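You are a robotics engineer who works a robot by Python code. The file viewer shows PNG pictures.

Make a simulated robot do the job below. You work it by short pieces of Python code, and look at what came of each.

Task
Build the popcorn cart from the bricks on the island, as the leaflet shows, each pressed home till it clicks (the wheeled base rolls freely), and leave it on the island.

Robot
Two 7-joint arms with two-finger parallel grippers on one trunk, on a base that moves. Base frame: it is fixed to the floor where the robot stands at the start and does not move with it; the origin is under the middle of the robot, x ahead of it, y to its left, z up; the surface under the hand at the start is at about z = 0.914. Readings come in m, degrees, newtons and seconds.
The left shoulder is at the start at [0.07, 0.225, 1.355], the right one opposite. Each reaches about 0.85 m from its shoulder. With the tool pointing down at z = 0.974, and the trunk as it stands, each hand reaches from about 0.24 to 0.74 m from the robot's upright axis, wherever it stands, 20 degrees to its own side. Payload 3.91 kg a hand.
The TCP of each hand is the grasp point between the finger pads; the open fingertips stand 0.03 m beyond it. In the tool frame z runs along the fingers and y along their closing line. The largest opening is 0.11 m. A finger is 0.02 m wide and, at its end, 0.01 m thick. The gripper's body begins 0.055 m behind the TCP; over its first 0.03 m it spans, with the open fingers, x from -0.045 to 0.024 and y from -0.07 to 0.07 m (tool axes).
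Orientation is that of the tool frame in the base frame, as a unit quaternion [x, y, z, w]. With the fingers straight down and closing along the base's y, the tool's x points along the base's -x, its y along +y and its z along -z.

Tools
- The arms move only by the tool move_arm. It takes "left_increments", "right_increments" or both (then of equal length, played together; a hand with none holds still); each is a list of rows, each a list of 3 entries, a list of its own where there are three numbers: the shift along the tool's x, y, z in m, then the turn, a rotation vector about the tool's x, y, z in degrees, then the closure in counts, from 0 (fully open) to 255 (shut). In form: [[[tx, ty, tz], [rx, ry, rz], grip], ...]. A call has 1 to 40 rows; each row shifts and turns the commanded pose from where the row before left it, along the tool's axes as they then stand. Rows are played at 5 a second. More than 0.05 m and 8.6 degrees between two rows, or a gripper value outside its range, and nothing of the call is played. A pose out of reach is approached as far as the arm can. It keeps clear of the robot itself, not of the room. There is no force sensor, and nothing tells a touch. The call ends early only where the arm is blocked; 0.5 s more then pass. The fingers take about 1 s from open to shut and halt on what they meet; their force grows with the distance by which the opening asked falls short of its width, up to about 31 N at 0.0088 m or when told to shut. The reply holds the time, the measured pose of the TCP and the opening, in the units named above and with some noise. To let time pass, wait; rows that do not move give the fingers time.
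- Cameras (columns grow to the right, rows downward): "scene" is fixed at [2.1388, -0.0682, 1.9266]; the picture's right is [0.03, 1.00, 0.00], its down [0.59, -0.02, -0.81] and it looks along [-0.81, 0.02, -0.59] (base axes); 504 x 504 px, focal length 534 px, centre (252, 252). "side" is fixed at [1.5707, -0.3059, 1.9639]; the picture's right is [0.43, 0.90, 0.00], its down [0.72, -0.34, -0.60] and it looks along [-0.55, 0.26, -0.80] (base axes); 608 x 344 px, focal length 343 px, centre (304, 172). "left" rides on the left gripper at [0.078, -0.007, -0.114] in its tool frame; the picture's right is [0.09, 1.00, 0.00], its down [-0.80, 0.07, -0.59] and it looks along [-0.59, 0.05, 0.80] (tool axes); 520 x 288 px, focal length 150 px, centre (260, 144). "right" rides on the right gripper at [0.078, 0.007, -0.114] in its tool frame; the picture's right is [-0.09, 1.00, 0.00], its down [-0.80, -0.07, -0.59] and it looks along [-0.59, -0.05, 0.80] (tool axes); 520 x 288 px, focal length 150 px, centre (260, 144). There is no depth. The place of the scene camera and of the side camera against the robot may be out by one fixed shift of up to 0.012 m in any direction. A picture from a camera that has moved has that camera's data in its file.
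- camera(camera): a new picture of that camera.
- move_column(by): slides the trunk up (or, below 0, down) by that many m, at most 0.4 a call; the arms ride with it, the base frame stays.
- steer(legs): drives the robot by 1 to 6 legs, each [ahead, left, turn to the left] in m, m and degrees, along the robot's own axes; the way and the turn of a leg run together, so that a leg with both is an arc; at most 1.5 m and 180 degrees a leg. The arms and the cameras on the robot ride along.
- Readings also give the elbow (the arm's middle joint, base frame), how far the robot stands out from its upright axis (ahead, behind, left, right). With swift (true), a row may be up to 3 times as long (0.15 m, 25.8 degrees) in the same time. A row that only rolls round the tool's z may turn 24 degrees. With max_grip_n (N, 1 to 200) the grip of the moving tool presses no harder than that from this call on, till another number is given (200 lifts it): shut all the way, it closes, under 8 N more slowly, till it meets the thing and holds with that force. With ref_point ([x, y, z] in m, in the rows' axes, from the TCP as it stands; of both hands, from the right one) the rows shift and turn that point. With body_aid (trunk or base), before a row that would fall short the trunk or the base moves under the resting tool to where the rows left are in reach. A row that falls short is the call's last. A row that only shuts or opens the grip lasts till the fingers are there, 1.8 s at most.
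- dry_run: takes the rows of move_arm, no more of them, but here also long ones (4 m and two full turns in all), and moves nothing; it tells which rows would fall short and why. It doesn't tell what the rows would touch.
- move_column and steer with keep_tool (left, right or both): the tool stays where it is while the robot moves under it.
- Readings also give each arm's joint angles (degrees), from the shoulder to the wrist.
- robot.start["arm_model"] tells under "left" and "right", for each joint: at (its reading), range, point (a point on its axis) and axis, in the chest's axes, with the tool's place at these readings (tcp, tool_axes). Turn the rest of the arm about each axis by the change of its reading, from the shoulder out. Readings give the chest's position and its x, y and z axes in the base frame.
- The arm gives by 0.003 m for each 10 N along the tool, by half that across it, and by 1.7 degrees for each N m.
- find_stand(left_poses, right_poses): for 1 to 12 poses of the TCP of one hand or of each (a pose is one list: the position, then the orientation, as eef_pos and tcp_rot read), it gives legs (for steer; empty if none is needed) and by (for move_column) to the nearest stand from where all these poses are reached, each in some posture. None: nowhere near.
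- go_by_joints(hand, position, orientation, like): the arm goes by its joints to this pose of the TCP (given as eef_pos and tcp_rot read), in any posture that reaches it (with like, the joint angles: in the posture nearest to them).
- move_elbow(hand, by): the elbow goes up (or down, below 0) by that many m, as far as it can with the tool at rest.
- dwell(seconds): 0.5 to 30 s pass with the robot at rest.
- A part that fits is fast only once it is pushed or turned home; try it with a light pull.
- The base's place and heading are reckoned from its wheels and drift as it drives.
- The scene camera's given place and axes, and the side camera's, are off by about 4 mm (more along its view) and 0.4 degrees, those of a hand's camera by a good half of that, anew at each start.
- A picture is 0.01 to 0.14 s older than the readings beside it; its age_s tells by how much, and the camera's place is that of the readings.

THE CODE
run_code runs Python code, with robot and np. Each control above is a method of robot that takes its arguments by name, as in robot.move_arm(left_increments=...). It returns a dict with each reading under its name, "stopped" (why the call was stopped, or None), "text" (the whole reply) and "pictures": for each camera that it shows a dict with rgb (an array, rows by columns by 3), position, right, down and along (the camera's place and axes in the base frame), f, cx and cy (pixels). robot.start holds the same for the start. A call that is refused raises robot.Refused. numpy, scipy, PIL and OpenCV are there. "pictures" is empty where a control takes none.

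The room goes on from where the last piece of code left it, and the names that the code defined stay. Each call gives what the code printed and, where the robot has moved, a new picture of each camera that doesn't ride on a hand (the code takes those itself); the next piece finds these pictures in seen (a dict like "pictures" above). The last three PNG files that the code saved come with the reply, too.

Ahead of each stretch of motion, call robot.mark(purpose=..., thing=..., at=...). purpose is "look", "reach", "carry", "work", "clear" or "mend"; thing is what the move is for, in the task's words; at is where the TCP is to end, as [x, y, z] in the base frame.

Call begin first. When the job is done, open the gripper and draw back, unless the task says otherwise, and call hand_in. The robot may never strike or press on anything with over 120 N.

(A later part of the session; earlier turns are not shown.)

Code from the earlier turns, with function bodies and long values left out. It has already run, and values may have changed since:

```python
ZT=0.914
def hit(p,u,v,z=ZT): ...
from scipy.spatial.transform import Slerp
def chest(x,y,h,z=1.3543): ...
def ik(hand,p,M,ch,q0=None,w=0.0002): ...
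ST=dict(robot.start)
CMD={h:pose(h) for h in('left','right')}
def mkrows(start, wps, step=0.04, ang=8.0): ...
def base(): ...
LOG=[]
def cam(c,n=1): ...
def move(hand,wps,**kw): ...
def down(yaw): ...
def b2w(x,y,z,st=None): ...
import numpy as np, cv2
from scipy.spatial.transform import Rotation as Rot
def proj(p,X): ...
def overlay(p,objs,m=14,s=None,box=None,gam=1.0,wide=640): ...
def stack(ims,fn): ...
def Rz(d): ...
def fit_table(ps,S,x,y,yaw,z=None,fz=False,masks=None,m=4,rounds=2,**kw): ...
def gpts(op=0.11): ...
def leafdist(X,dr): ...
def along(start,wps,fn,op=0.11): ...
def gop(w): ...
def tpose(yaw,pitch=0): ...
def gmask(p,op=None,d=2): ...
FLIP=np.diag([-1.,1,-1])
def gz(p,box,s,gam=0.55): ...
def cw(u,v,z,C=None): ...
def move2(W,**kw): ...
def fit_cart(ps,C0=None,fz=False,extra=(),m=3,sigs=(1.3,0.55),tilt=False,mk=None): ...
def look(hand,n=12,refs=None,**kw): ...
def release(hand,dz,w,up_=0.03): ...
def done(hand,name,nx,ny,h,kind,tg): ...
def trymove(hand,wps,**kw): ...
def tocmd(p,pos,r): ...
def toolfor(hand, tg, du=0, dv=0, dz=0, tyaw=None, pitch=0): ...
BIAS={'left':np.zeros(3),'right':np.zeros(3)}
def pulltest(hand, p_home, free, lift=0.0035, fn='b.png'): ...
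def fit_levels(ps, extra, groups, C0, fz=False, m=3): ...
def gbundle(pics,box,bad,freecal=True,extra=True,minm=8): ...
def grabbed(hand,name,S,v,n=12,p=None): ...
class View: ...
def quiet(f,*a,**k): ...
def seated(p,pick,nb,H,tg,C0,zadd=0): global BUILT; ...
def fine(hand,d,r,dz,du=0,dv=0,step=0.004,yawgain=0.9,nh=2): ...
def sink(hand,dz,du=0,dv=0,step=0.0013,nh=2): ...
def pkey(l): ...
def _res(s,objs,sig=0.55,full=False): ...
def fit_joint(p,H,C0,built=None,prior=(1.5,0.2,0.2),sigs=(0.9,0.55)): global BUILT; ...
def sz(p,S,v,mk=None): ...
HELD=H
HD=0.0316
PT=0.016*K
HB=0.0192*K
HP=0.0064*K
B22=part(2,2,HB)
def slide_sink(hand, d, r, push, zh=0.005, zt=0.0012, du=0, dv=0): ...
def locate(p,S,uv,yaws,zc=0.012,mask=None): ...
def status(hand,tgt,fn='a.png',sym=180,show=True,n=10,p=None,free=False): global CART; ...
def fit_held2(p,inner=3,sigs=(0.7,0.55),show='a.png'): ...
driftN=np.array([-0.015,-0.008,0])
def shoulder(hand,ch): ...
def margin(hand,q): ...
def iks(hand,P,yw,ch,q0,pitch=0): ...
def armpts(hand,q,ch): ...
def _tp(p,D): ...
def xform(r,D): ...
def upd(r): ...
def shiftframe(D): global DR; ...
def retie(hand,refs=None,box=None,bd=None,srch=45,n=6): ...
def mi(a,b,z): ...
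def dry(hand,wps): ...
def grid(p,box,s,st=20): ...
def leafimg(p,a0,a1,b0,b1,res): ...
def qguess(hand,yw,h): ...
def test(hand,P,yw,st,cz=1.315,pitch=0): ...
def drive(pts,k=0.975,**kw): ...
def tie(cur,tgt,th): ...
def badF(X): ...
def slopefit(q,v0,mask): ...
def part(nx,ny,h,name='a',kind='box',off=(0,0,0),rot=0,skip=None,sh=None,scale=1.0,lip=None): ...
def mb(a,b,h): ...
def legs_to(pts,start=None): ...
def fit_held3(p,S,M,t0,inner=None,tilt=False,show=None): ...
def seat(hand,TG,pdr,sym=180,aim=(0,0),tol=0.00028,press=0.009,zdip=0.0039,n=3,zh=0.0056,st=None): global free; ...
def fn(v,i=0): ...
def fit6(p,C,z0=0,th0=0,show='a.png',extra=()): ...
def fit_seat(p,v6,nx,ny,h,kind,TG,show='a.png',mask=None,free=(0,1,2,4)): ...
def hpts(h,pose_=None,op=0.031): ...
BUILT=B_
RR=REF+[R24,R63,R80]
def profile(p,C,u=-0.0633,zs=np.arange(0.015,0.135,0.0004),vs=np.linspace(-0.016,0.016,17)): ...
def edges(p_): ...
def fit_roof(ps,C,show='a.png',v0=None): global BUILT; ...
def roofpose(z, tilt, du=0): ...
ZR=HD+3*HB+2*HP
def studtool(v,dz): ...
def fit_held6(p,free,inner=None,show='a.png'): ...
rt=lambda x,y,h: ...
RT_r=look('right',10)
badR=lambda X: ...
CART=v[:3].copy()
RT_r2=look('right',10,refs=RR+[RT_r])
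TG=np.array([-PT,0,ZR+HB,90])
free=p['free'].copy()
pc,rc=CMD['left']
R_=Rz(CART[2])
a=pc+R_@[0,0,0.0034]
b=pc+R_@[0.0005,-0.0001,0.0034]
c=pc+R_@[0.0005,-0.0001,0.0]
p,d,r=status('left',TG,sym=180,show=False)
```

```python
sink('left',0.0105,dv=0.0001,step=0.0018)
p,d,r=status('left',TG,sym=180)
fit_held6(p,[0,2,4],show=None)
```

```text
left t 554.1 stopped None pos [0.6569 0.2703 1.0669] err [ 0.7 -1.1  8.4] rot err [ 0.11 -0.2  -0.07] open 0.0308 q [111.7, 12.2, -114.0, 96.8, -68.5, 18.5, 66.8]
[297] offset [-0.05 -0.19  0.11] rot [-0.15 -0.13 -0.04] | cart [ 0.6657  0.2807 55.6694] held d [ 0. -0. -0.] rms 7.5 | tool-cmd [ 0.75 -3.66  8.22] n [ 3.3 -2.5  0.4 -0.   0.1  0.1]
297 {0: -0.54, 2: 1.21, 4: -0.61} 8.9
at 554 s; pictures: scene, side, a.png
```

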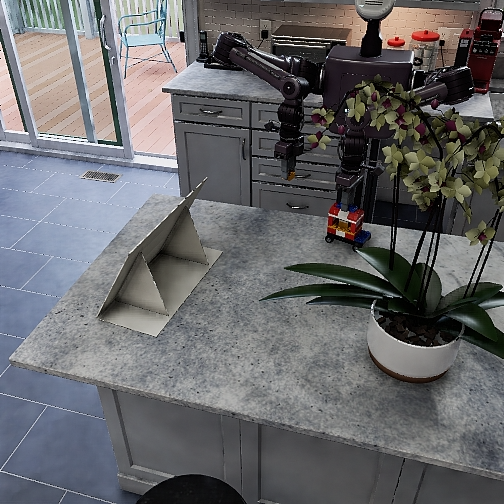

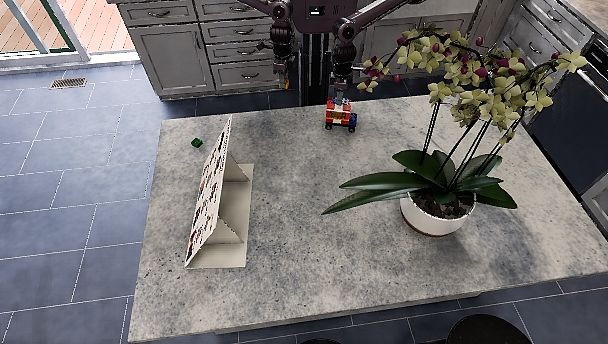

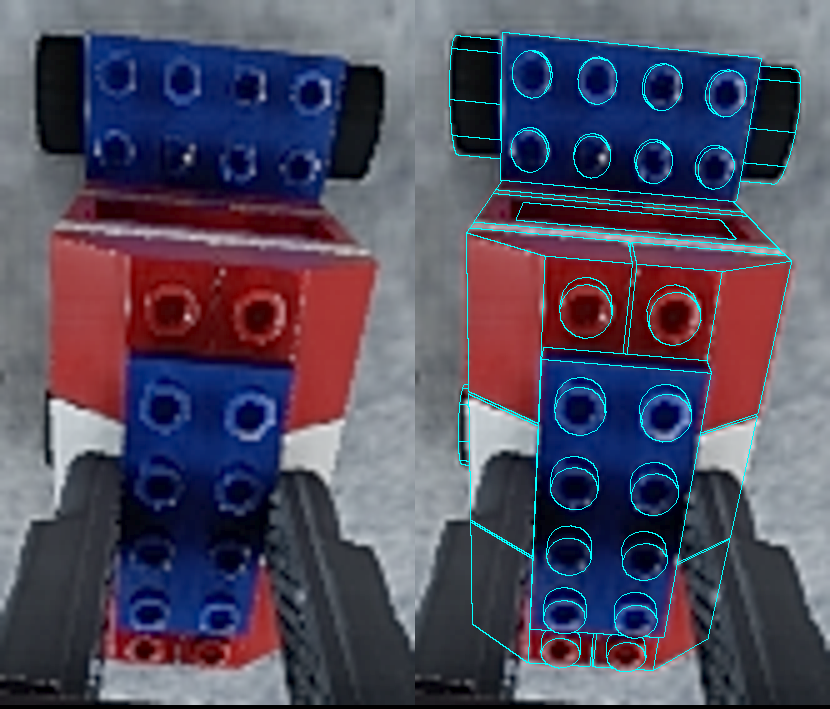

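```python
sink('left',0.0042,step=0.0021)
p,d,r=status('left',TG,sym=180,show=False)
fit_held6(p,[0,2,4],show=None)
```

```text
left t 555.0 stopped None pos [0.6546 0.2694 1.0659] err [-1.6 -2.  11.6] rot err [ 0.05 -0.1  -0.07] open 0.0308 q [111.5, 12.0, -114.0, 96.3, -68.6, 18.6, 66.6]
[298] offset [-0.05 -0.22  0.09] rot [-0.12 -0.09 -0.02] | cart [ 0.6652  0.2799 55.6548] held d [ 0. -0. -0.] rms 7.6 | tool-cmd [ 0.32 -4.41 12.41] n [ 2.2 -1.7 -0.4 -0.   0.   0.2]
298 {0: -0.58, 2: 1.28, 4: -0.62} 9.1
at 555 s; pictures: scene, side
```

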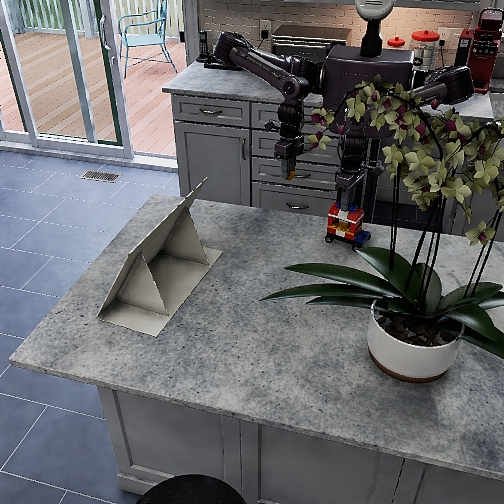

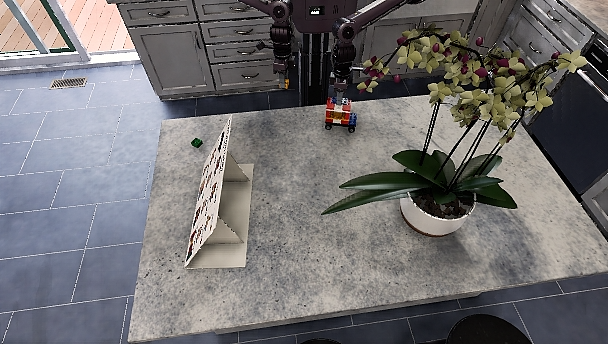

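```python
q,hr,cr=pulltest('left',p,free)
```

```text
left t 556.3 stopped None pos [0.6525 0.2699 1.0692] err [-2.8 -1.4 -1.4] rot err [ 0.15 -0.05 -0.07] open 0.0308 q [112.1, 12.6, -113.4, 97.7, -69.2, 18.6, 67.1]
loc 299 907 n [ 2.54 -2.62 -1.12 -0.    0.03  0.05] res 0.06 tool [0.6558 0.2683 1.0698] -cmd [ 0.58 -3.01 -0.8 ] [ 0.17 -0.03 -0.06]
hand rose 3.09 cart rose 3.28 [ 0.6646  0.2814 55.5484  0.0038]
at 556 s; pictures: scene, side, b.png
```

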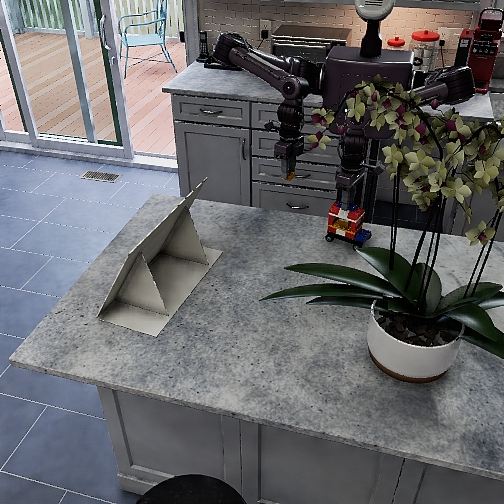

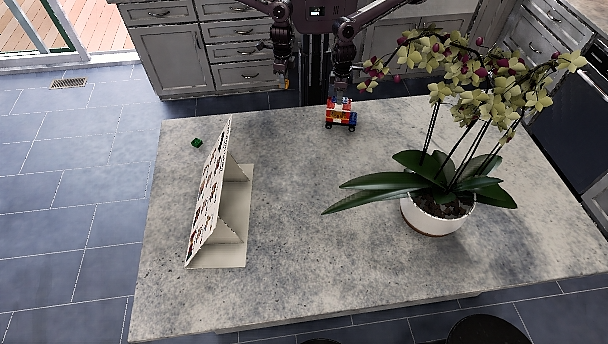

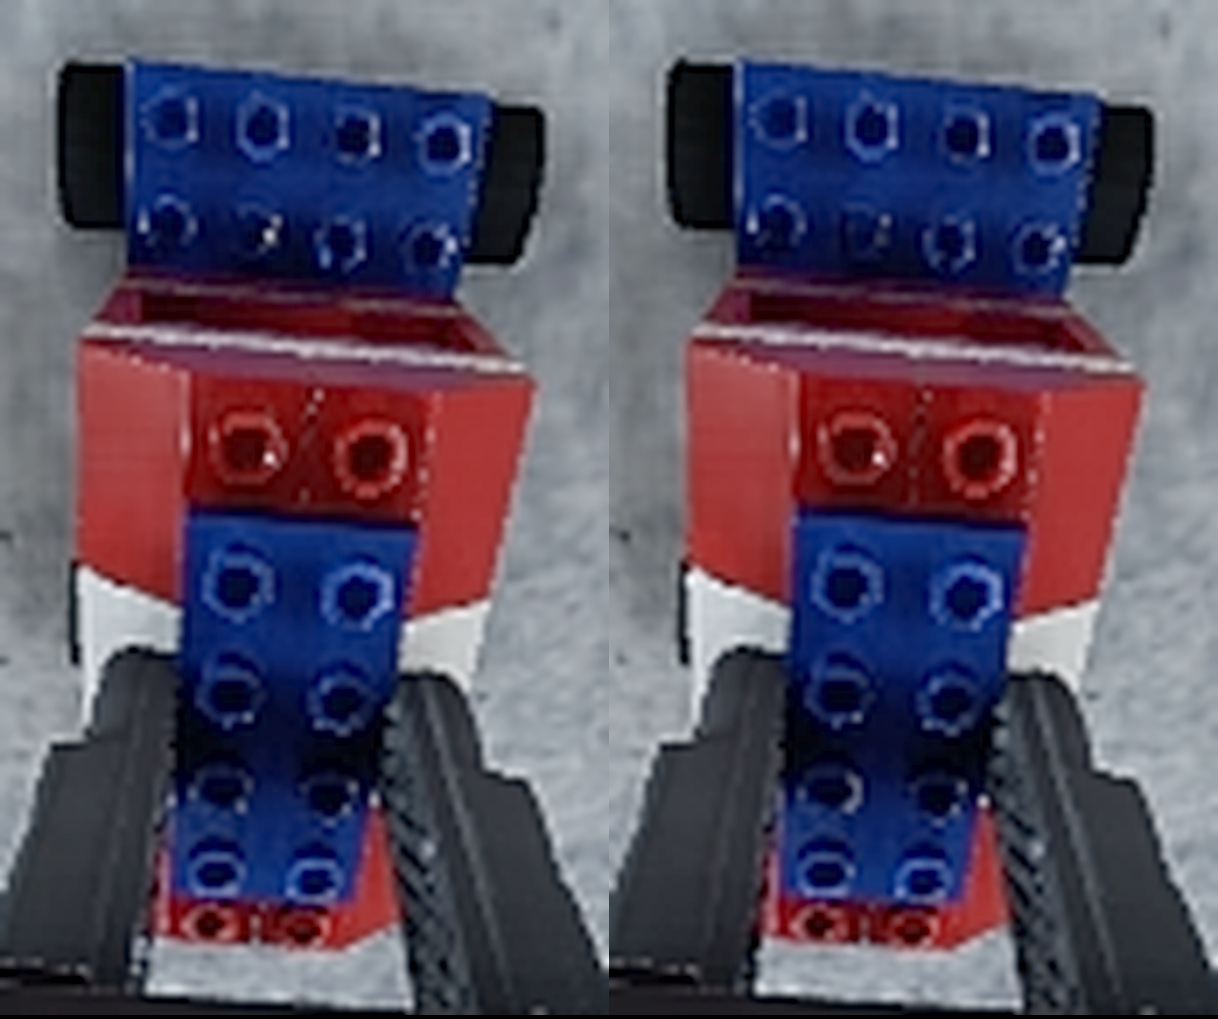

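```python
hb=base();Pt=b2w(0.39,0.21,1.11)
robot.mark(purpose='clear',thing='blue plate',at=list(map(float,Pt)))
w=release('left',0.0034,0.044,0.028)
w+=[(Pt,down(hb[2]-100),gop(0.06))]
trymove('left',w)
done('left','blue plate',2,4,HP,BUILT[3][4] if False else [b for b in BUILT if abs(b[3]-HP)<1e-6][0][4],TG);print(BUILT[-1])
TG=np.array([-PT,0,ZR+HB+HP,0])
HELD['right'].update(t=np.array([0.0004,0.0,0.0372]),M=Rz(-0.2)@FLIP)
P1,r1=toolfor('right',TG,dz=0.013,tyaw=0)
robot.mark(purpose='carry',thing='yellow brick',at=list(map(float,P1-[0,0,0.013])))
if trymove('right',[(P1+[-0.02,-0.025,0.012],r1,255),(P1,r1,255,0.012),(P1,r1,255),(P1,r1,255)]):
    p,d,r=status('right',TG,sym=90)
```

```text
left t 559.4 stopped None pos [0.6502 0.4724 1.1094] err [-1.3 -0.8 -0.6] rot err [ 0.26  0.02 -0.35] open 0.0599 q [129.4, 49.9, -123.6, 126.3, -74.2, 18.2, 61.3]
('blue plate', 2, 4, 0.006368, 'box', (np.float64(-0.01592), np.float64(0.0), np.float64(0.120752)), np.float64(90.0))
right t 562.4 stopped None pos [0.6524 0.2675 1.0929] err [-1.1 -1.5  1.6] rot err [ 0.21 -0.15 -0.02] open 0.0306 q [116.0, 8.2, -113.7, 95.6, -67.6, 23.4, 103.0]
[300] offset [-3.27 -0.   12.76] rot [-0.18 -0.15  0.46] | cart [ 0.6642  0.2806 55.3548] held d [-0.01 -0.   -0.  ] rms 7.9 | tool-cmd [-0.08 -3.88 -0.27] n [ 2.  -1.5 -0.5  0.  -0.1  0. ]
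at 562 s; pictures: scene, side, a.png
```

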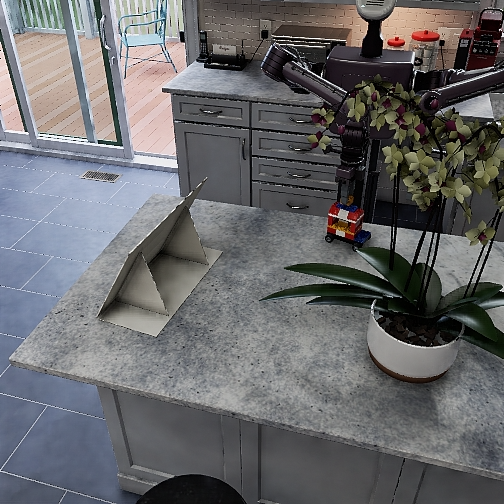

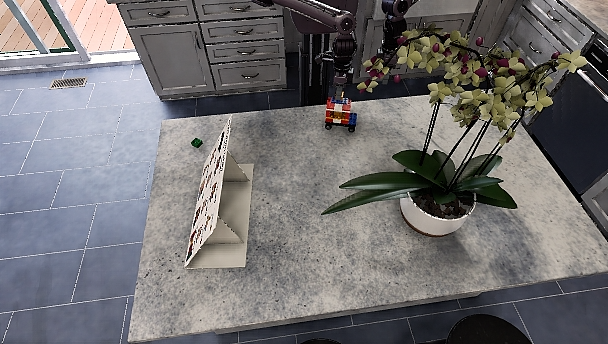

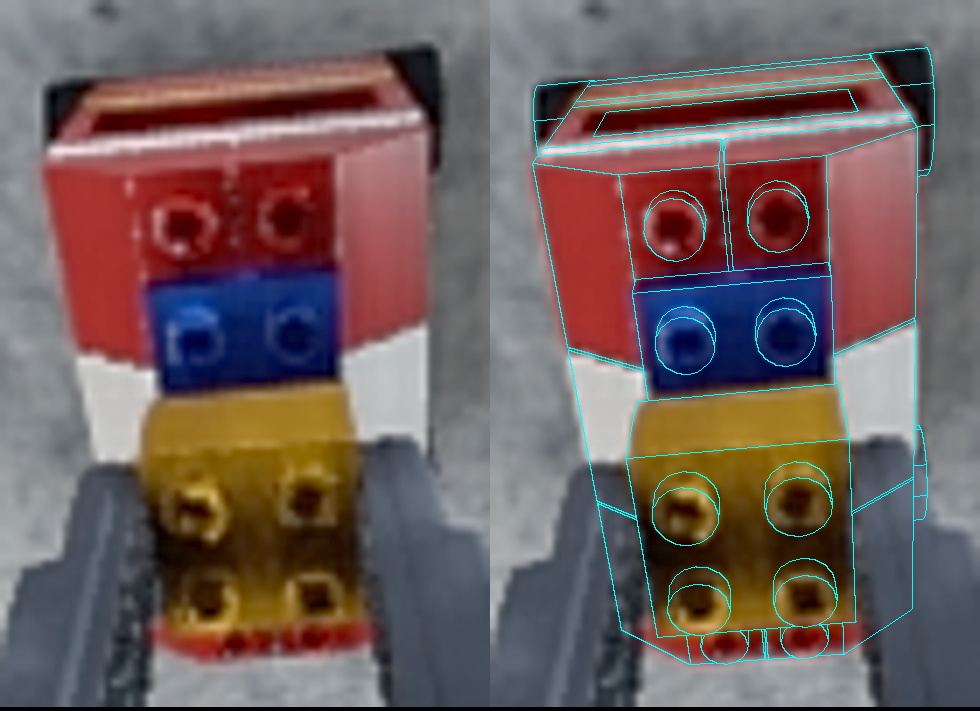

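```python
fit_held2(p,inner=4,show=None);fit_held2(p,inner=40,show=None)
fine('right',d*[0.85,1,1],r,0.0062,step=0.003,yawgain=0.6,nh=3)
p,d,r=status('right',TG,sym=90,show=False)
```

```text
held t [-0.08 -0.03 37.2 ] dyaw -0.19 rms 12.8
held t [-0.21 -0.13 37.2 ] dyaw -0.42 rms 12.0
right t 563.6 stopped None pos [0.6541 0.2693 1.0843] err [-0.9 -2.  -0.5] rot err [ 0.21 -0.15  0.26] open 0.0306 q [115.2, 7.5, -114.1, 94.8, -67.2, 22.9, 103.0]
[301] offset [-0.71 -0.7   6.12] rot [-0.16 -0.12  0.39] | cart [ 0.6642  0.2806 55.4448] held d [-0. -0. -0.] rms 8.5 | tool-cmd [ 0.39 -4.47 -0.34] n [ 1.6 -0.9 -0.   0.1 -0.1  0. ]
at 564 s; pictures: scene, side
```

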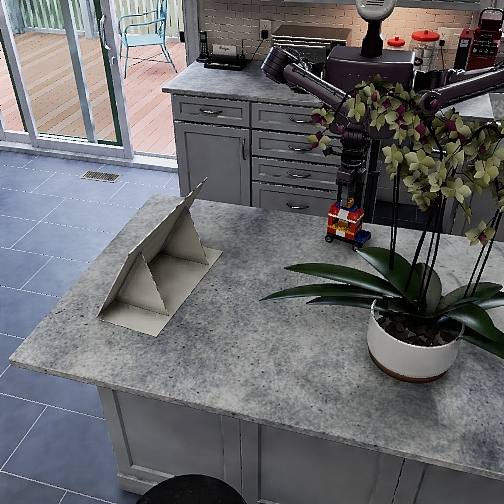

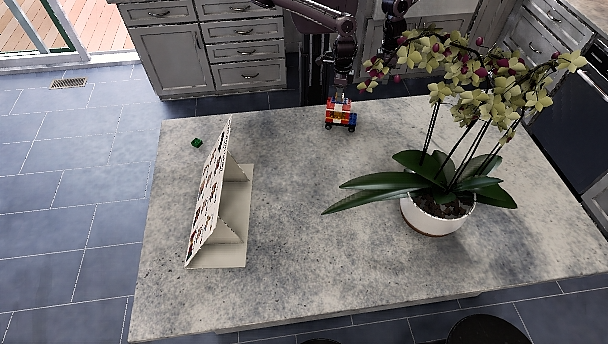

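```python
robot.mark(purpose='work',thing='yellow brick',at=list(map(float,CMD['right'][0]-[0,0,d[2]])))
HELD['right']['t'][0]=0.0003;d=d+[0.0001,0,0]
free=p['free'].copy()
slide_sink('right',d*[0.75,0.75,1],r*0.6,(0,0),zh=0.0055,zt=0.0020)
p,d,r=status('right',TG,sym=90,show=False)
```

```text
right t 564.9 stopped None pos [0.6534 0.27   1.082 ] err [-1.5 -1.9  1.3] rot err [ 0.05 -0.1  -0.04] open 0.0306 q [114.8, 7.3, -114.1, 94.6, -67.2, 22.5, 103.5]
[302] offset [-0.19 -0.02  4.06] rot [-0.19 -0.12  0.01] | cart [ 0.6644  0.2806 55.29  ] held d [-0. -0. -0.] rms 8.6 | tool-cmd [ 0.39 -4.39  1.72] n [ 0.7 -1.7 -0.2  0.1 -0.1  0.1]
at 565 s; pictures: scene, side
```

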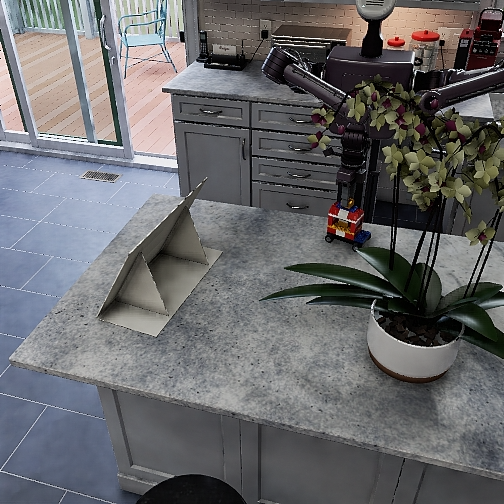

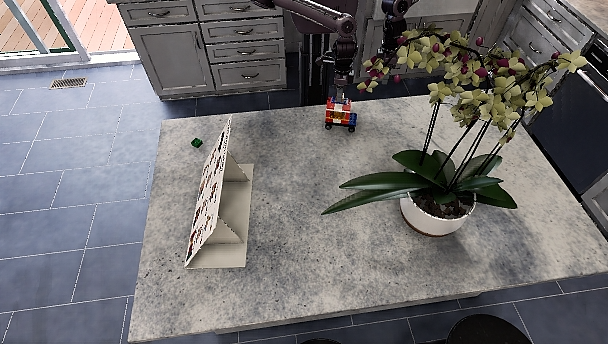

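```python
sink('right',0.0062,step=0.0018)
p,d,r=status('right',TG,sym=90)
```

```text
right t 566.2 stopped None pos [0.6535 0.2711 1.0792] err [-1.4 -0.8  4.7] rot err [ 0.36 -0.2  -0.2 ] open 0.0306 q [114.3, 7.2, -114.2, 94.2, -67.0, 22.2, 103.4]
[303] offset [-0.18 -0.01  0.85] rot [-0.21 -0.24  0.08] | cart [ 0.6651  0.2814 55.2022] held d [-0. -0. -0.] rms 8.0 | tool-cmd [ 1.02 -3.56  4.7 ] n [ 1.  -2.5 -0.8  0.   0.1  0.1]
at 566 s; pictures: scene, side, a.png
```

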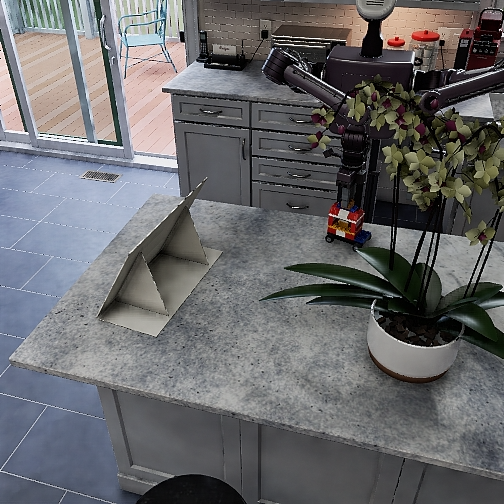

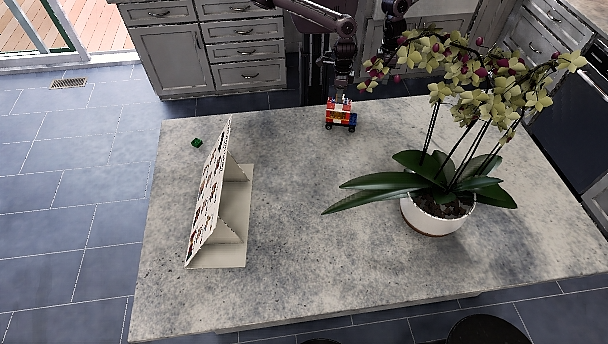

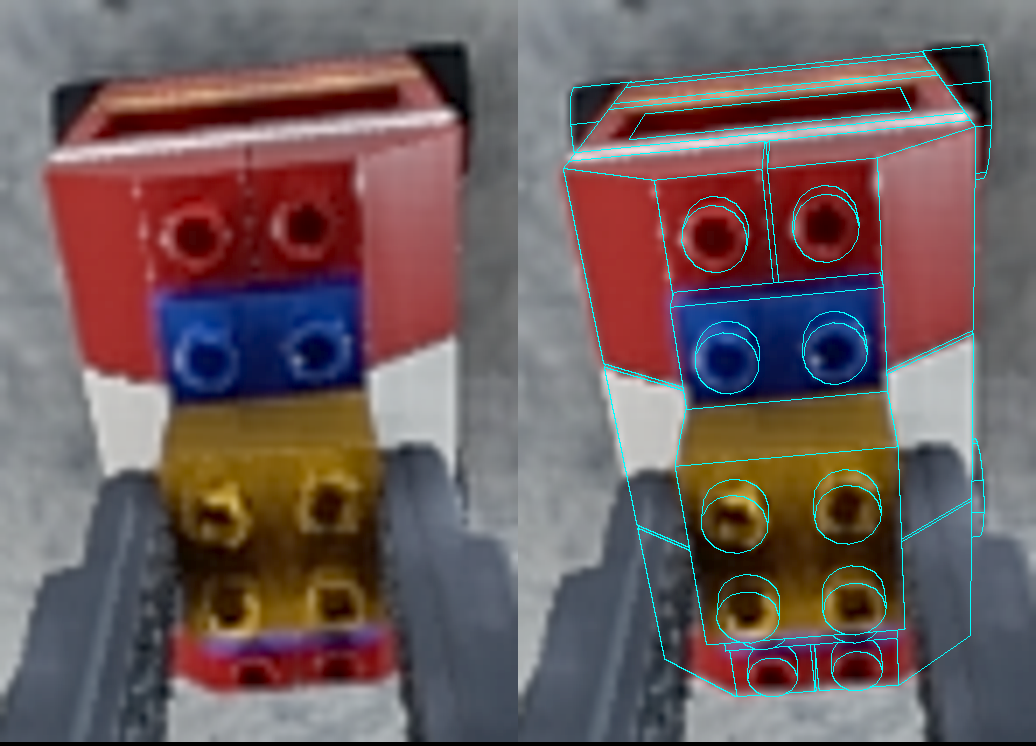

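```python
sink('right',0.0046,step=0.0023)
p,d,r=status('right',TG,sym=90,show=False)
```

```text
right t 567.1 stopped None pos [0.6538 0.2715 1.0792] err [-1.1 -0.4  9.3] rot err [ 0.36 -0.2  -0.2 ] open 0.0306 q [114.1, 7.0, -114.3, 93.8, -66.9, 22.2, 103.1]
[304] offset [-0.17 -0.02  0.81] rot [-0.19 -0.26  0.1 ] | cart [ 0.6653  0.2818 55.1898] held d [-0. -0. -0.] rms 8.2 | tool-cmd [ 1.28 -3.26  9.27] n [ 1.  -2.6 -0.8  0.   0.1  0.1]
at 567 s; pictures: scene, side
```

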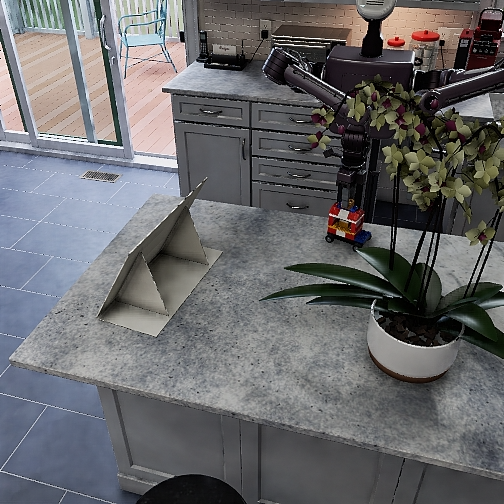

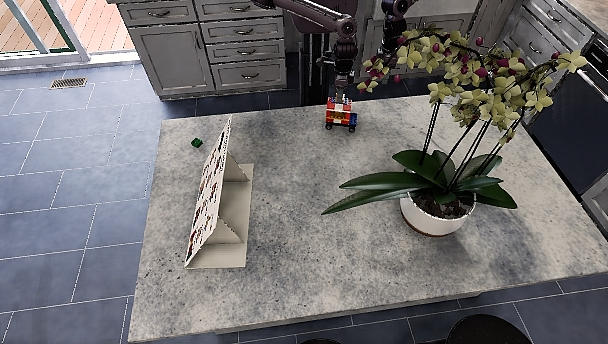

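```python
q,hr,cr=pulltest('right',p,free)
G0=np.array([0.515,-0.31,ZT+0.01])
for p_ in LOG:
    if p_['cam'] in ('left','right') and 'q' in p_:
        X=G0-p_['q']['position'];dist=np.linalg.norm(X)
        if X@p_['q']['along']>0.05 and dist<0.42:
            uv=proj(p_['q'],G0)
            if 5<uv[0]<515 and 5<uv[1]<283 and not gmask(p_)[int(uv[1]),int(uv[0])]: print(p_['id'],p_['cam'],round(dist,2),uv.round(0))
```

```text
right t 568.3 stopped None pos [0.6542 0.2716 1.0834] err [-1.6 -1.5  0.4] rot err [ 0.05 -0.1  -0.04] open 0.0306 q [114.6, 7.0, -113.8, 94.1, -67.6, 22.6, 103.2]
loc 305 632 n [ 1.31 -2.19 -0.18  0.   -0.06  0.05] res 0.05 tool [0.6568 0.2689 1.0824] -cmd [ 1.03 -4.3  -0.55] [-0.05 -0.12 -0.03]
hand rose 3.29 cart rose 3.09 [ 0.6658  0.2817 55.303   0.0035]
at 568 s; pictures: scene, side, b.png
```

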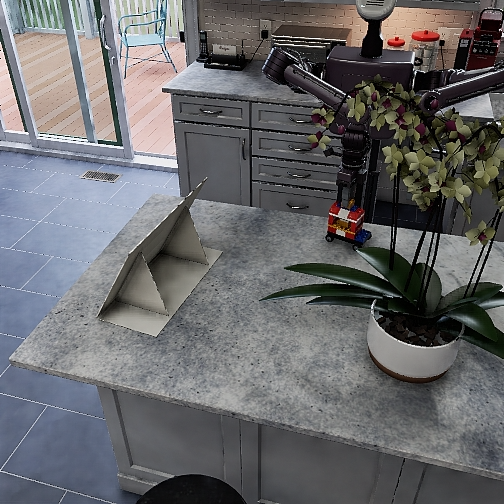

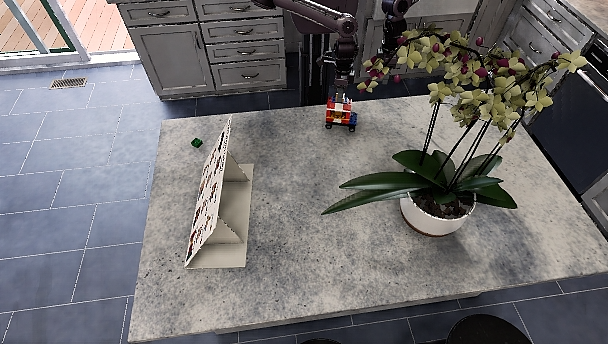

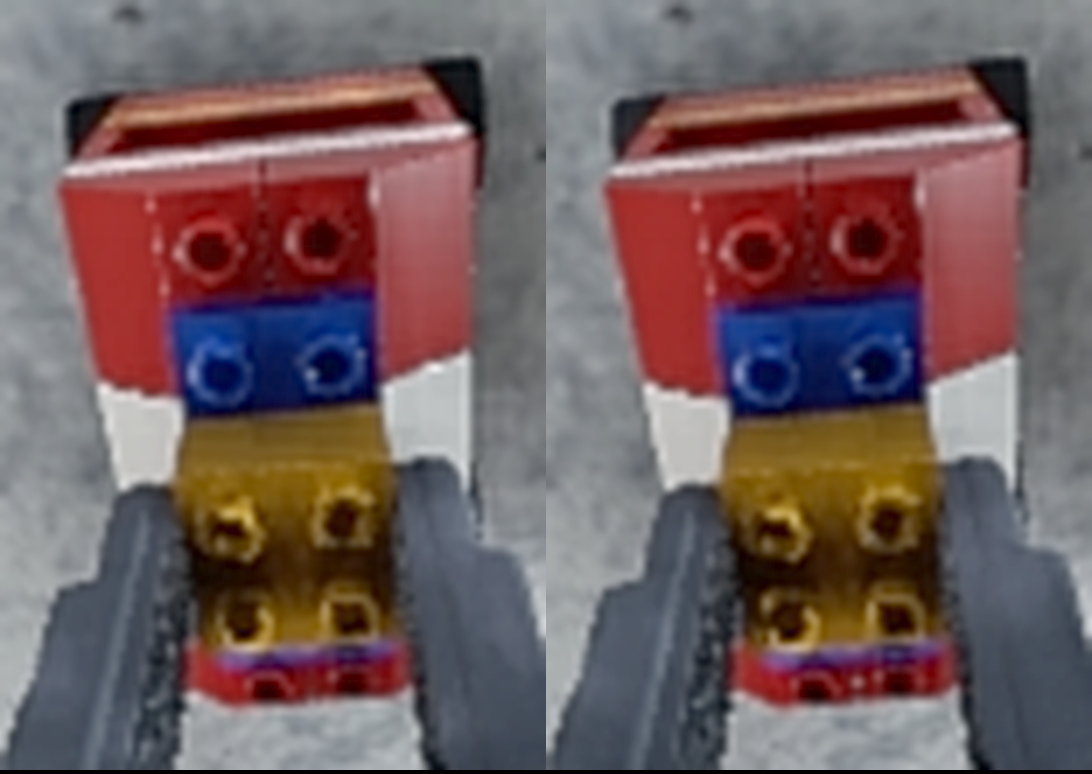

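```python
pd=cam('side',16);print(pd['position'])
c=hit(pd,196.5,142.5,ZT+0.012);print(c)
res=[]
for yw in (0,15,30,45,60,75):
    v,e,o=fit_table([pd],B22,c[0],c[1],yw,m=3);res.append((e,v,o));print(v,e)
res.sort(key=lambda a:a[0]);stack([overlay(pd,res[0][2],gam=0.7,m=5,wide=400)],'a.png')
vc,e,o=fit_cart([dict(q=pd,cam='side')],C0=np.r_[CART[:2]-driftN[:2],CART[2]]) if False else (None,None,None)
TGg=np.array([3*PT,0,HD+HP,0]);hb=tuple(base())
for pit in (0,-8,-12):
    r_=tpose(CART[2]+180,pit);tip=cw(3*PT,0,HD+HP+0.009);P=tip-r_.apply([0,0,0.03])
    print(pit,P.round(3),test('right',P,CART[2]+180,hb,pitch=pit),'|',test('right',P+[0,0,0.04],CART[2]+180,hb,pitch=pit))
```

```text
[ 1.5708 -0.3058  1.9639]
[ 0.5353 -0.3002  0.926 ]
[  0.5378  -0.299  -57.8741] 15.502400316192332
[ 0.5379 -0.2989 32.3756] 15.437637304790583
[ 0.5378 -0.2988 32.6666] 15.383077090333195
[ 0.5379 -0.2989 32.4753] 15.597453688598423
[ 0.5371 -0.299  33.7664] 15.408285446676198
[ 0.5379 -0.2989 30.3226] 15.455004894448958
0 [0.693 0.321 0.991] [  23.  -18.  -31.   83.   -5. -112.  147.] e=0 0 m=3 | [ 102.   -6. -111.   74.  -72.   18.  -83.] e=0 0 m=12
-8 [0.695 0.324 0.991] [  95.  -16. -114.   58.  -79.   18.  -90.] e=0 0 m=5 | [ 103.  -16. -117.   63.  -77.   26.  -86.] e=0 0 m=7
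-12 [0.696 0.326 0.99 ] [  95.  -21. -117.   51.  -82.   21.  -93.] e=0 1 m=2 | [ 102.  -21. -118.   55.  -82.   28.  -91.] e=0 0 m=2
at 568 s; pictures: a.png
```

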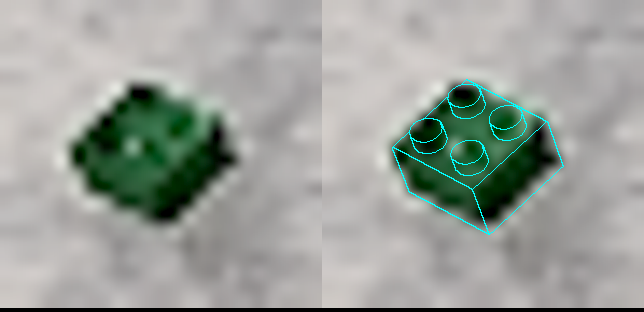

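```python
vG=np.array([0.523,-0.307,32.5]);PIT=-8
def gpose(v,yw,dz=0,dl=0.009,dx=0.0):
    r_=tpose(yw,PIT);return np.r_[v[:2],ZT+dl+dz]+down(yw).apply([dx,0,0])-r_.apply([0,0,0.03]),r_
ch=chest(*base(),1.315)
for yw in (32.5,122.5,212.5):
    q_=np.array(ST['right_joint angles'],float);out=[]
    for dz in (0.06,0):
        P,r_=gpose(vG,yw,dz);q0=q_.copy();q0[6]=103-(yw-55)-58;q2,e,er=ik('right',P,r_.as_matrix(),ch,q0);X,J=armpts('right',q2,ch)
        out.append(f"{q2.round(0)} e={e*1000:.0f} m={margin('right',q2).min():.0f} arm={leafdist(X,driftN):.3f} hand={leafdist(r_.apply(gpts(0.05))+P,driftN):.3f}")
    print(yw,out)
print(robot.start['arm_model']['right']['range'])
Ph,rg=gpose(vG,122.5,0.05);Pg,_=gpose(vG,122.5)
w0=release('right',0.0034,0.044,0.028)
w1=[(np.array([0.58,0.10,1.11]),down(80),gop(0.05)),(Ph+[-0.02,0.06,0.04],tpose(118,-6),gop(0.05)),(Ph,rg,gop(0.05))]
print(along(CMD['right'],w0+w1+[(Pg,rg)],lambda X:leafdist(X,driftN),0.05))
r2=tpose(CART[2]+180,PIT);P2=cw(3*PT,0,HD+HP+0.009)-r2.apply([0,0,0.03])
w2=[(Pg+[-0.01,0.03,0.08],rg,255),(np.array([0.56,0.12,1.13]),tpose(190,PIT),255),(P2+Rz(CART[2])@[0.02,0.03,0.10],r2,255),(P2+Rz(CART[2])@[0.004,0,0.03],r2,255),(P2,r2,255),(P2-[0,0,0.01],r2,255)]
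def bigrows(start,wps):
    rows=[];p0,r0=start
    for w_ in wps:
        rows.append([list(map(float,r0.inv().apply(np.array(w_[0])-p0))),list(map(float,np.degrees((r0.inv()*w_[1]).as_rotvec()))),int(w_[2])]);p0,r0=np.array(w_[0]),w_[1]
    return rows
print(robot.dry_run(right_increments=bigrows(CMD['right'],w0+w1+[(Pg,rg,100)]+w2))['text'])
```

```text
32.5 ['[ 107.   62. -134.   55.  -66.   29.   36.] e=0 m=13 arm=0.141 hand=0.107', '[  99.   59. -136.   53.  -54.   32.   41.] e=0 m=11 arm=0.123 hand=0.088']
122.5 ['[  94.   42. -141.   26.  -78.   47.  -66.] e=0 m=6 arm=0.136 hand=0.088', '[  84.   39. -140.   20.  -69.   51.  -61.] e=0 m=7 arm=0.117 hand=0.071']
212.5 ['[ 104.   51. -136.   51.  -73.   22. -141.] e=0 m=11 arm=0.133 hand=0.060', '[  96.   48. -138.   48.  -64.   25. -137.] e=0 m=9 arm=0.116 hand=0.033']
[[-66.0, 170.0], [-23.0, 147.0], [-147.0, 147.0], [2.0, 144.0], [-84.0, 84.0], [-115.0, 115.0], [-172.0, 172.0]]
[np.float64(0.357), np.float64(0.357), np.float64(0.357), np.float64(0.206), np.float64(0.098), np.float64(0.086), np.float64(0.071)]
right hand would fall short: row 10 (row 10: the arm would meet the other arm; short by 0.007 m and 1.0 degrees; another posture of the arm reaches the last pose; with body_aid the robot looks for a place from which the rows are in reach)
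at 568 s; pictures: scene, side
```

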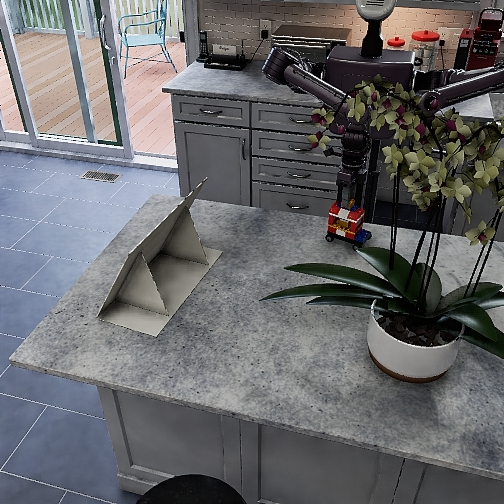

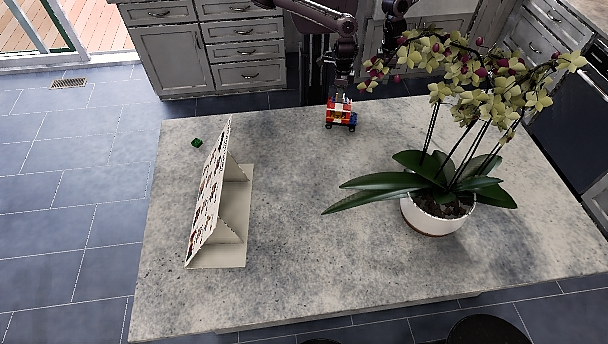

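```python
robot.mark(purpose='clear',thing='yellow brick',at=list(map(float,w0[-1][0])))
w0=release('right',0.0034,0.044,0.034)
move('right',w0);done('right','yellow brick',2,2,HB,'box',TG)
p=look('right');v,e,o=fit_cart([p]);CART=v[:3].copy();print(v,e);fit_levels([p],(),[[17],[18]],CART);chk3=p
Ph,rg=gpose(vG,32.5,0.05);Pg,_=gpose(vG,32.5)
w1=[(np.array([0.58,0.10,1.115]),down(48),gop(0.05)),(Ph+[-0.01,0.06,0.04],tpose(35,-6),gop(0.05)),(Ph,rg,gop(0.05)),(Ph,rg,gop(0.05))]
hb=base();wl=[(b2w(0.33,0.36,1.11),down(hb[2]-80),gop(0.06))]
print(along(CMD['right'],w1+[(Pg,rg)],lambda X:leafdist(X,driftN),0.05))
robot.mark(purpose='reach',thing='green brick',at=list(map(float,Pg)))
if move2({'right':w1,'left':wl}):
    hov=look('right',12,refs=RR+[RT_r,RT_r2,LOG[264],LOG[265]])
    vG2,im=locate(hov,B22,proj(hov['q'],np.r_[vG[:2],ZT+0.012]),[32.5,25,40]);print(vG2)
    stack([gz(hov,None,2,0.8),im],'a.png')
```

```text
right t 570.2 stopped None pos [0.6531 0.2707 1.1141] err [-2.7 -2.4  0.5] rot err [ 0.    0.   -0.04] open 0.0444 q [118.7, 7.6, -112.5, 94.6, -69.2, 26.7, 103.0]
loc 307 705 n [ 2.5  -1.12 -1.56  0.11 -0.1   0.12] res 0.06 tool [0.6554 0.2686 1.1138] -cmd [-0.33 -4.59  0.26] [-0.11 -0.12  0.01]
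[ 0.6651  0.2816 55.4361] 7.915346308147031
levels [ 0.6651  0.2816 55.4361] [0. 0.] 7.9
[np.float64(0.23), np.float64(0.103), np.float64(0.103), np.float64(0.103), np.float64(0.088)]
left hand would fall short: row 4, 5 (row 4: joint 3, 5 at its end (1 is at the shoulder); short by 0.008 m and 1.0 degrees; another posture of the arm reaches the last pose; with body_aid the robot looks for a place from which the rows are in reach)
at 570 s; pictures: scene, side
```

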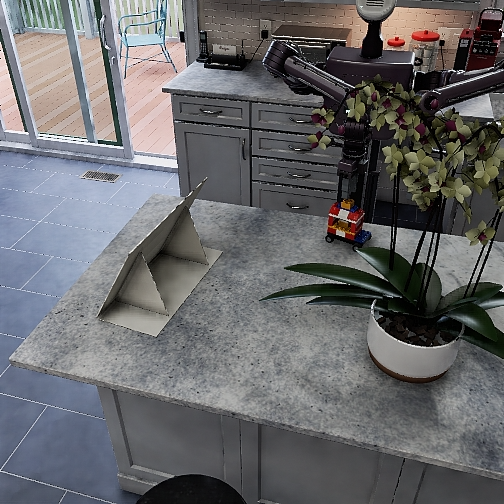

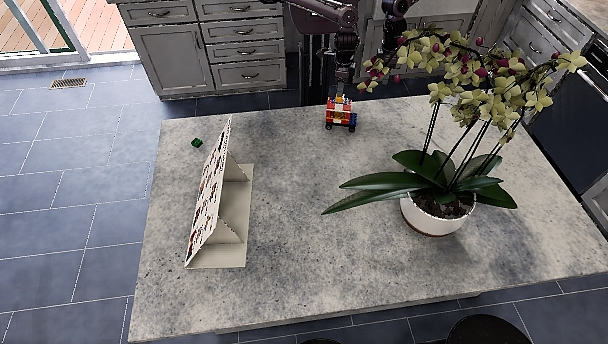

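```python
wl=[(b2w(0.40,0.37,1.06),down(hb[2]-85),gop(0.06))];print(wl[0][0],dry('left',wl))
if move2({'right':w1,'left':wl}):
    hov=look('right',12,refs=RR+[RT_r,RT_r2,LOG[264],LOG[265]])
    vG2,im=locate(hov,B22,proj(hov['q'],np.r_[vG[:2],ZT+0.012]),[32.5,25,40]);print(vG2)
    stack([gz(hov,None,2,0.8),im],'a.png')
```

```text
[0.7108 0.6222 1.06  ] every row is in reach
right t 574.9 stopped None pos [ 0.5201 -0.3105  1.0019] err [ 0.7 -1.3 -0.8] rot err [-0.03  0.22  0.03] open 0.0505 q [102.2, 61.4, -127.5, 51.3, -67.5, 27.8, 32.6]
left t 574.9 stopped None pos [0.7085 0.6212 1.0599] err [-2.3 -1.  -0.1] rot err [ 0.09  0.07 -0.27] open 0.0599 q [133.2, 73.6, -137.5, 115.3, -80.2, 7.7, 42.2]
loc 308 347 n [ 4.56  0.23  0.91 -0.05  0.01  0.08] res 0.12 tool [ 0.5239 -0.3103  1.002 ] -cmd [ 4.45 -1.09 -0.69] [-0.03  0.13  0.06]
[(np.float64(5.7), [0.5234, -0.305, 35.0549]), (np.float64(5.7), [0.5234, -0.3051, 34.753]), (np.float64(5.7), [0.5234, -0.305, 34.8161])]
[ 0.5234 -0.305  35.0549]
at 575 s; pictures: scene, side, a.png
```

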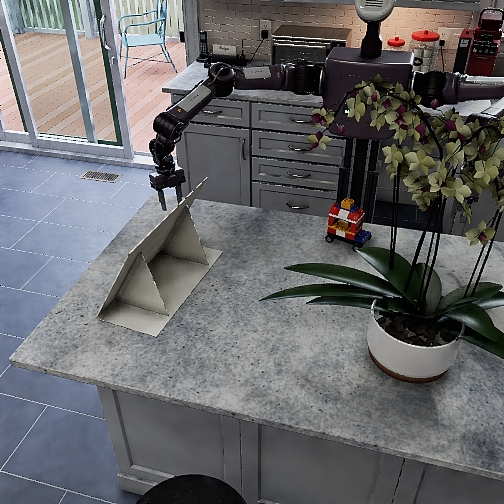

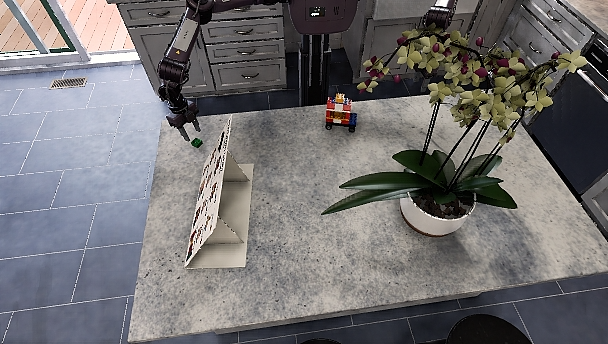

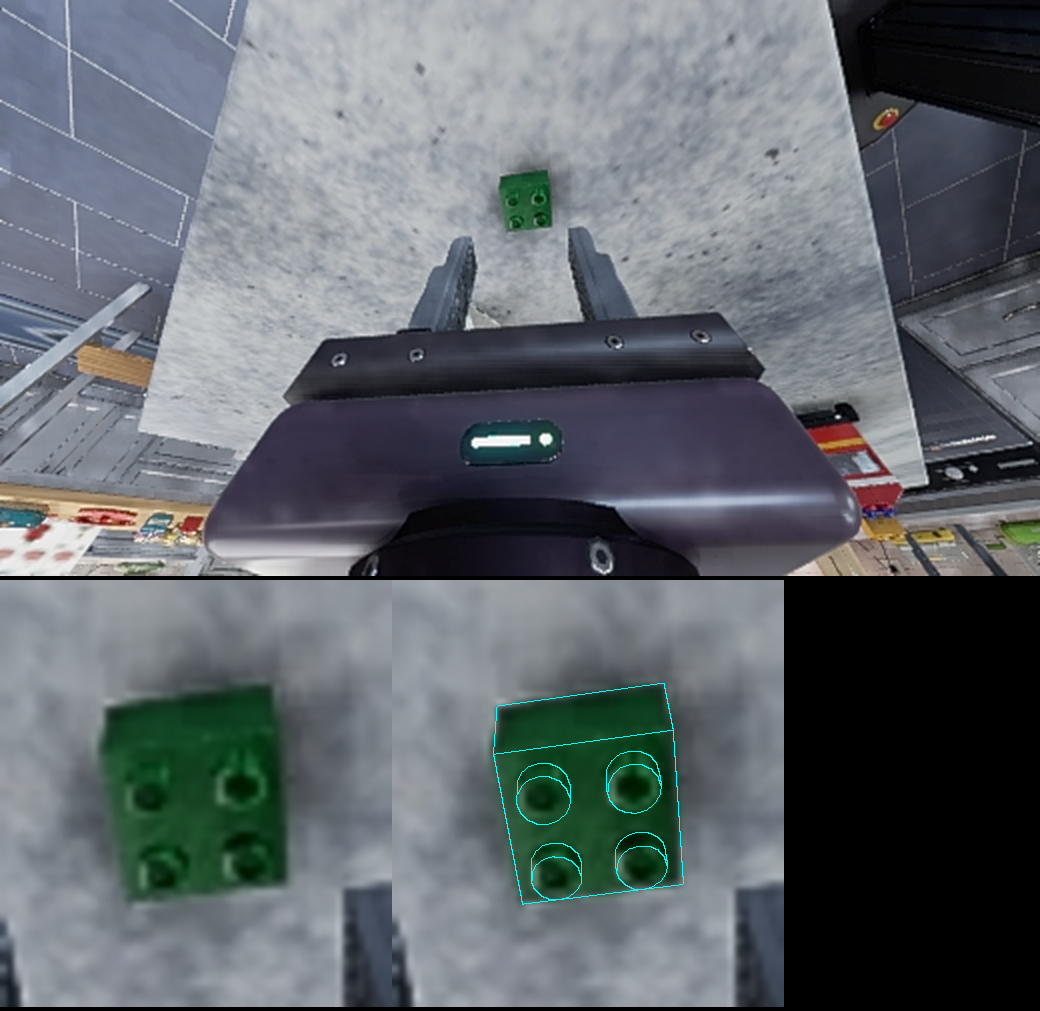

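```python
Pg,rg=gpose(vG2,vG2[2],dx=-0.001)
pc,rc=tocmd(hov,Pg,rg);g=gop(0.044)
move('right',[(pc+[0,0,0.014],rc,g,0.02),(pc,rc,g,0.007),(pc,rc,g),(pc,rc,255)])
p=look('right',12,refs=RR+[hov,LOG[264],LOG[265]])
v2,e,o=fit_table([p['q']],B22,*vG2,masks=[gmask(p)]);pt,Mt=p['tool'];t=Mt.T@(np.r_[v2[:2],ZT]-pt);Mh=Mt.T@Rz(v2[2]);print(v2,e,t*1000)
print(np.degrees(Rot.from_matrix(Mh@FLIP.T).as_rotvec()),'tip centre over table',(pt+Mt@[0,0,0.03])[2]-ZT)
stack([overlay(p['q'],o,gam=0.6,m=10,wide=500)],'a.png')
```

```text
right t 576.8 stopped None pos [ 0.5157 -0.3094  0.9518] err [-0.6 -3.7 -1.6] rot err [0.18 0.11 0.2 ] open 0.0307 q [93.9, 60.0, -126.2, 48.9, -60.7, 29.6, 32.0]
loc 309 341 n [ 3.86  0.77  0.66  0.   -0.08  0.08] res 0.09 tool [ 0.5214 -0.308   0.9529] -cmd [ 5.   -2.24 -0.52] [0.26 0.04 0.26]
[ 0.524  -0.3057 36.8926] 5.6155752540774975 [ 2.1116  0.1398 38.9695]
[ 0.1212  8.1241 -1.6517] tip centre over table 0.00917714584940188
at 577 s; pictures: scene, side, a.png
```

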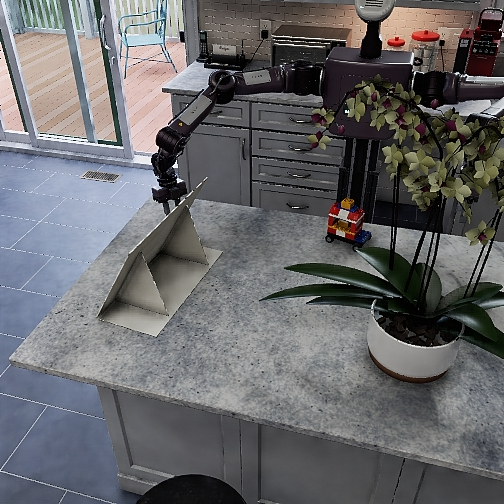

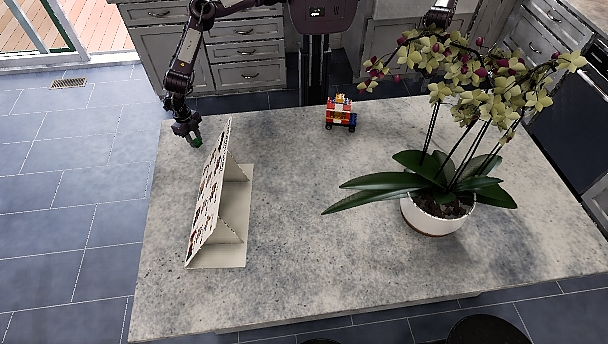

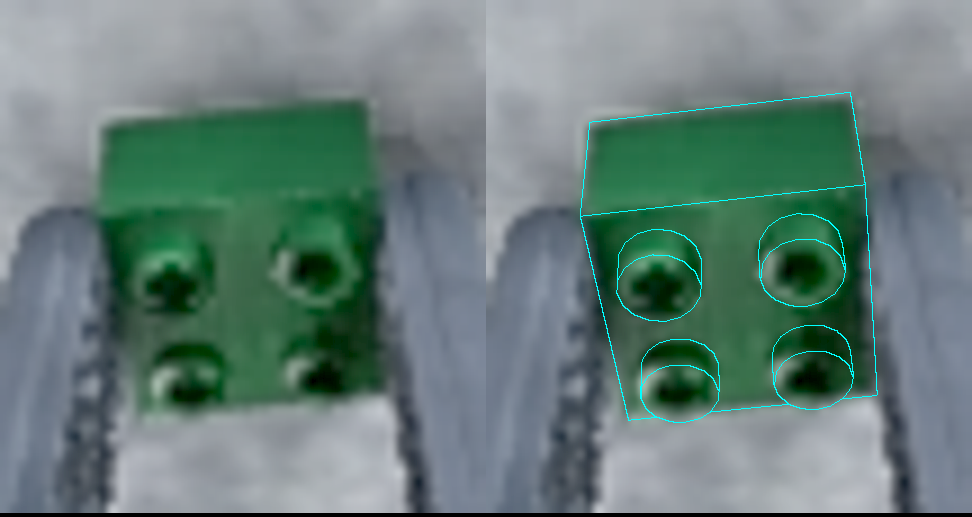

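```python
HELD['right']=dict(name='green brick',S=B22,M=Rot.from_euler('y',8.1,degrees=True).as_matrix()@FLIP,t=np.array([0.0019,0,0.0393]),pick=p)
fit_held3(p,B22,HELD['right']['M'],HELD['right']['t']);fit_held3(p,B22,HELD['right']['M'],HELD['right']['t'],inner=4)
TG=np.array([3*PT,0,HD+HP,0]);BIAS['right']=np.array([0.0005,-0.004,-0.0003])
BOX=[((-4*PT,-2*PT,0),(2*PT,2*PT,ZR+0.005)),((-4*PT,-PT,0),(2*PT,PT,ZR+HB+0.0045)),((-3*PT,-PT,0),(PT,PT,ZR+HB+HP+0.0045)),((-2*PT,-PT,0),(0,PT,ZR+2*HB+HP+0.0045))]
def cartdist(X):
    Y=(X-np.r_[CART[:2],ZT])@Rz(CART[2]);return min(np.linalg.norm(Y-np.clip(Y,a,b),axis=1).min() for a,b in BOX)
spec=np.array([[x,y,z] for x in np.linspace(-0.045,0.024,15) for y in np.linspace(-0.07,0.07,15) for z in (-0.055,-0.07,-0.085)])
def along2(start,wps,G):
    p_,r_=start;out=[]
    for w_ in wps:
        sl=Slerp([0,1],Rot.concatenate([r_,w_[1]]));out.append(round(min(cartdist(sl(t).apply(G)+p_+(np.array(w_[0])-p_)*t) for t in np.linspace(0,1,15)),4));p_,r_=np.array(w_[0]),w_[1]
    return out
def gw(du,dv,dz,ty=180): return toolfor('right',TG,du=du,dv=dv,dz=dz,tyaw=ty,pitch=-8.1)+(255,)
pc,rc=CMD['right']
w=[(pc+[0,0.005,0.04],rc,255),(np.array([0.52,-0.18,1.06]),tpose(75,-8),255),(np.array([0.54,0.15,1.10]),tpose(170,-8),255),gw(-0.02,0.10,0.10,165),gw(0.012,0.03,0.075),gw(0.005,0,0.022)]
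Gh=np.array([[x,y,z] for x in(-.016,.016) for y in(-.016,.016) for z in(0,0.024)])@HELD['right']['M'].T+HELD['right']['t']
fin=[gw(0,0,0)]
st=(pc+BIAS['right'],rc);wb=[(a+BIAS['right'],b) for a,b,_ in w+fin]
print('model',along2(st,wb,gpts(0.031)),'\nspec',along2(st,wb,spec),'\nbrick',along2(st,wb,Gh))
print(along(CMD['right'],w,lambda X:leafdist(X,driftN),0.031))
print(len(mkrows(CMD['right'],w)),robot.dry_run(right_increments=bigrows(CMD['right'],w+fin+[gw(0,0,-0.01)]))['text'])
```

```text
309 [ 0.66 -0.09 41.41] [-0.54] 5.5
309 [ 0.33 -0.12 42.01] [-0.54] 5.2
model [np.float64(0.4846), np.float64(0.3976), np.float64(0.0943), np.float64(0.0329), np.float64(0.0089), np.float64(0.0095), np.float64(0.0045)] 
spec [np.float64(0.4629), np.float64(0.3925), np.float64(0.1139), np.float64(0.0788), np.float64(0.0677), np.float64(0.0217), np.float64(0.0063)] 
brick [np.float64(0.5087), np.float64(0.397), np.float64(0.1013), np.float64(0.0338), np.float64(0.0099), np.float64(0.0049), np.float64(0.0)]
[np.float64(0.092), np.float64(0.098), np.float64(0.105), np.float64(0.283), np.float64(0.479), np.float64(0.463)]
32 every row is in reach
at 577 s; pictures: scene, side
```

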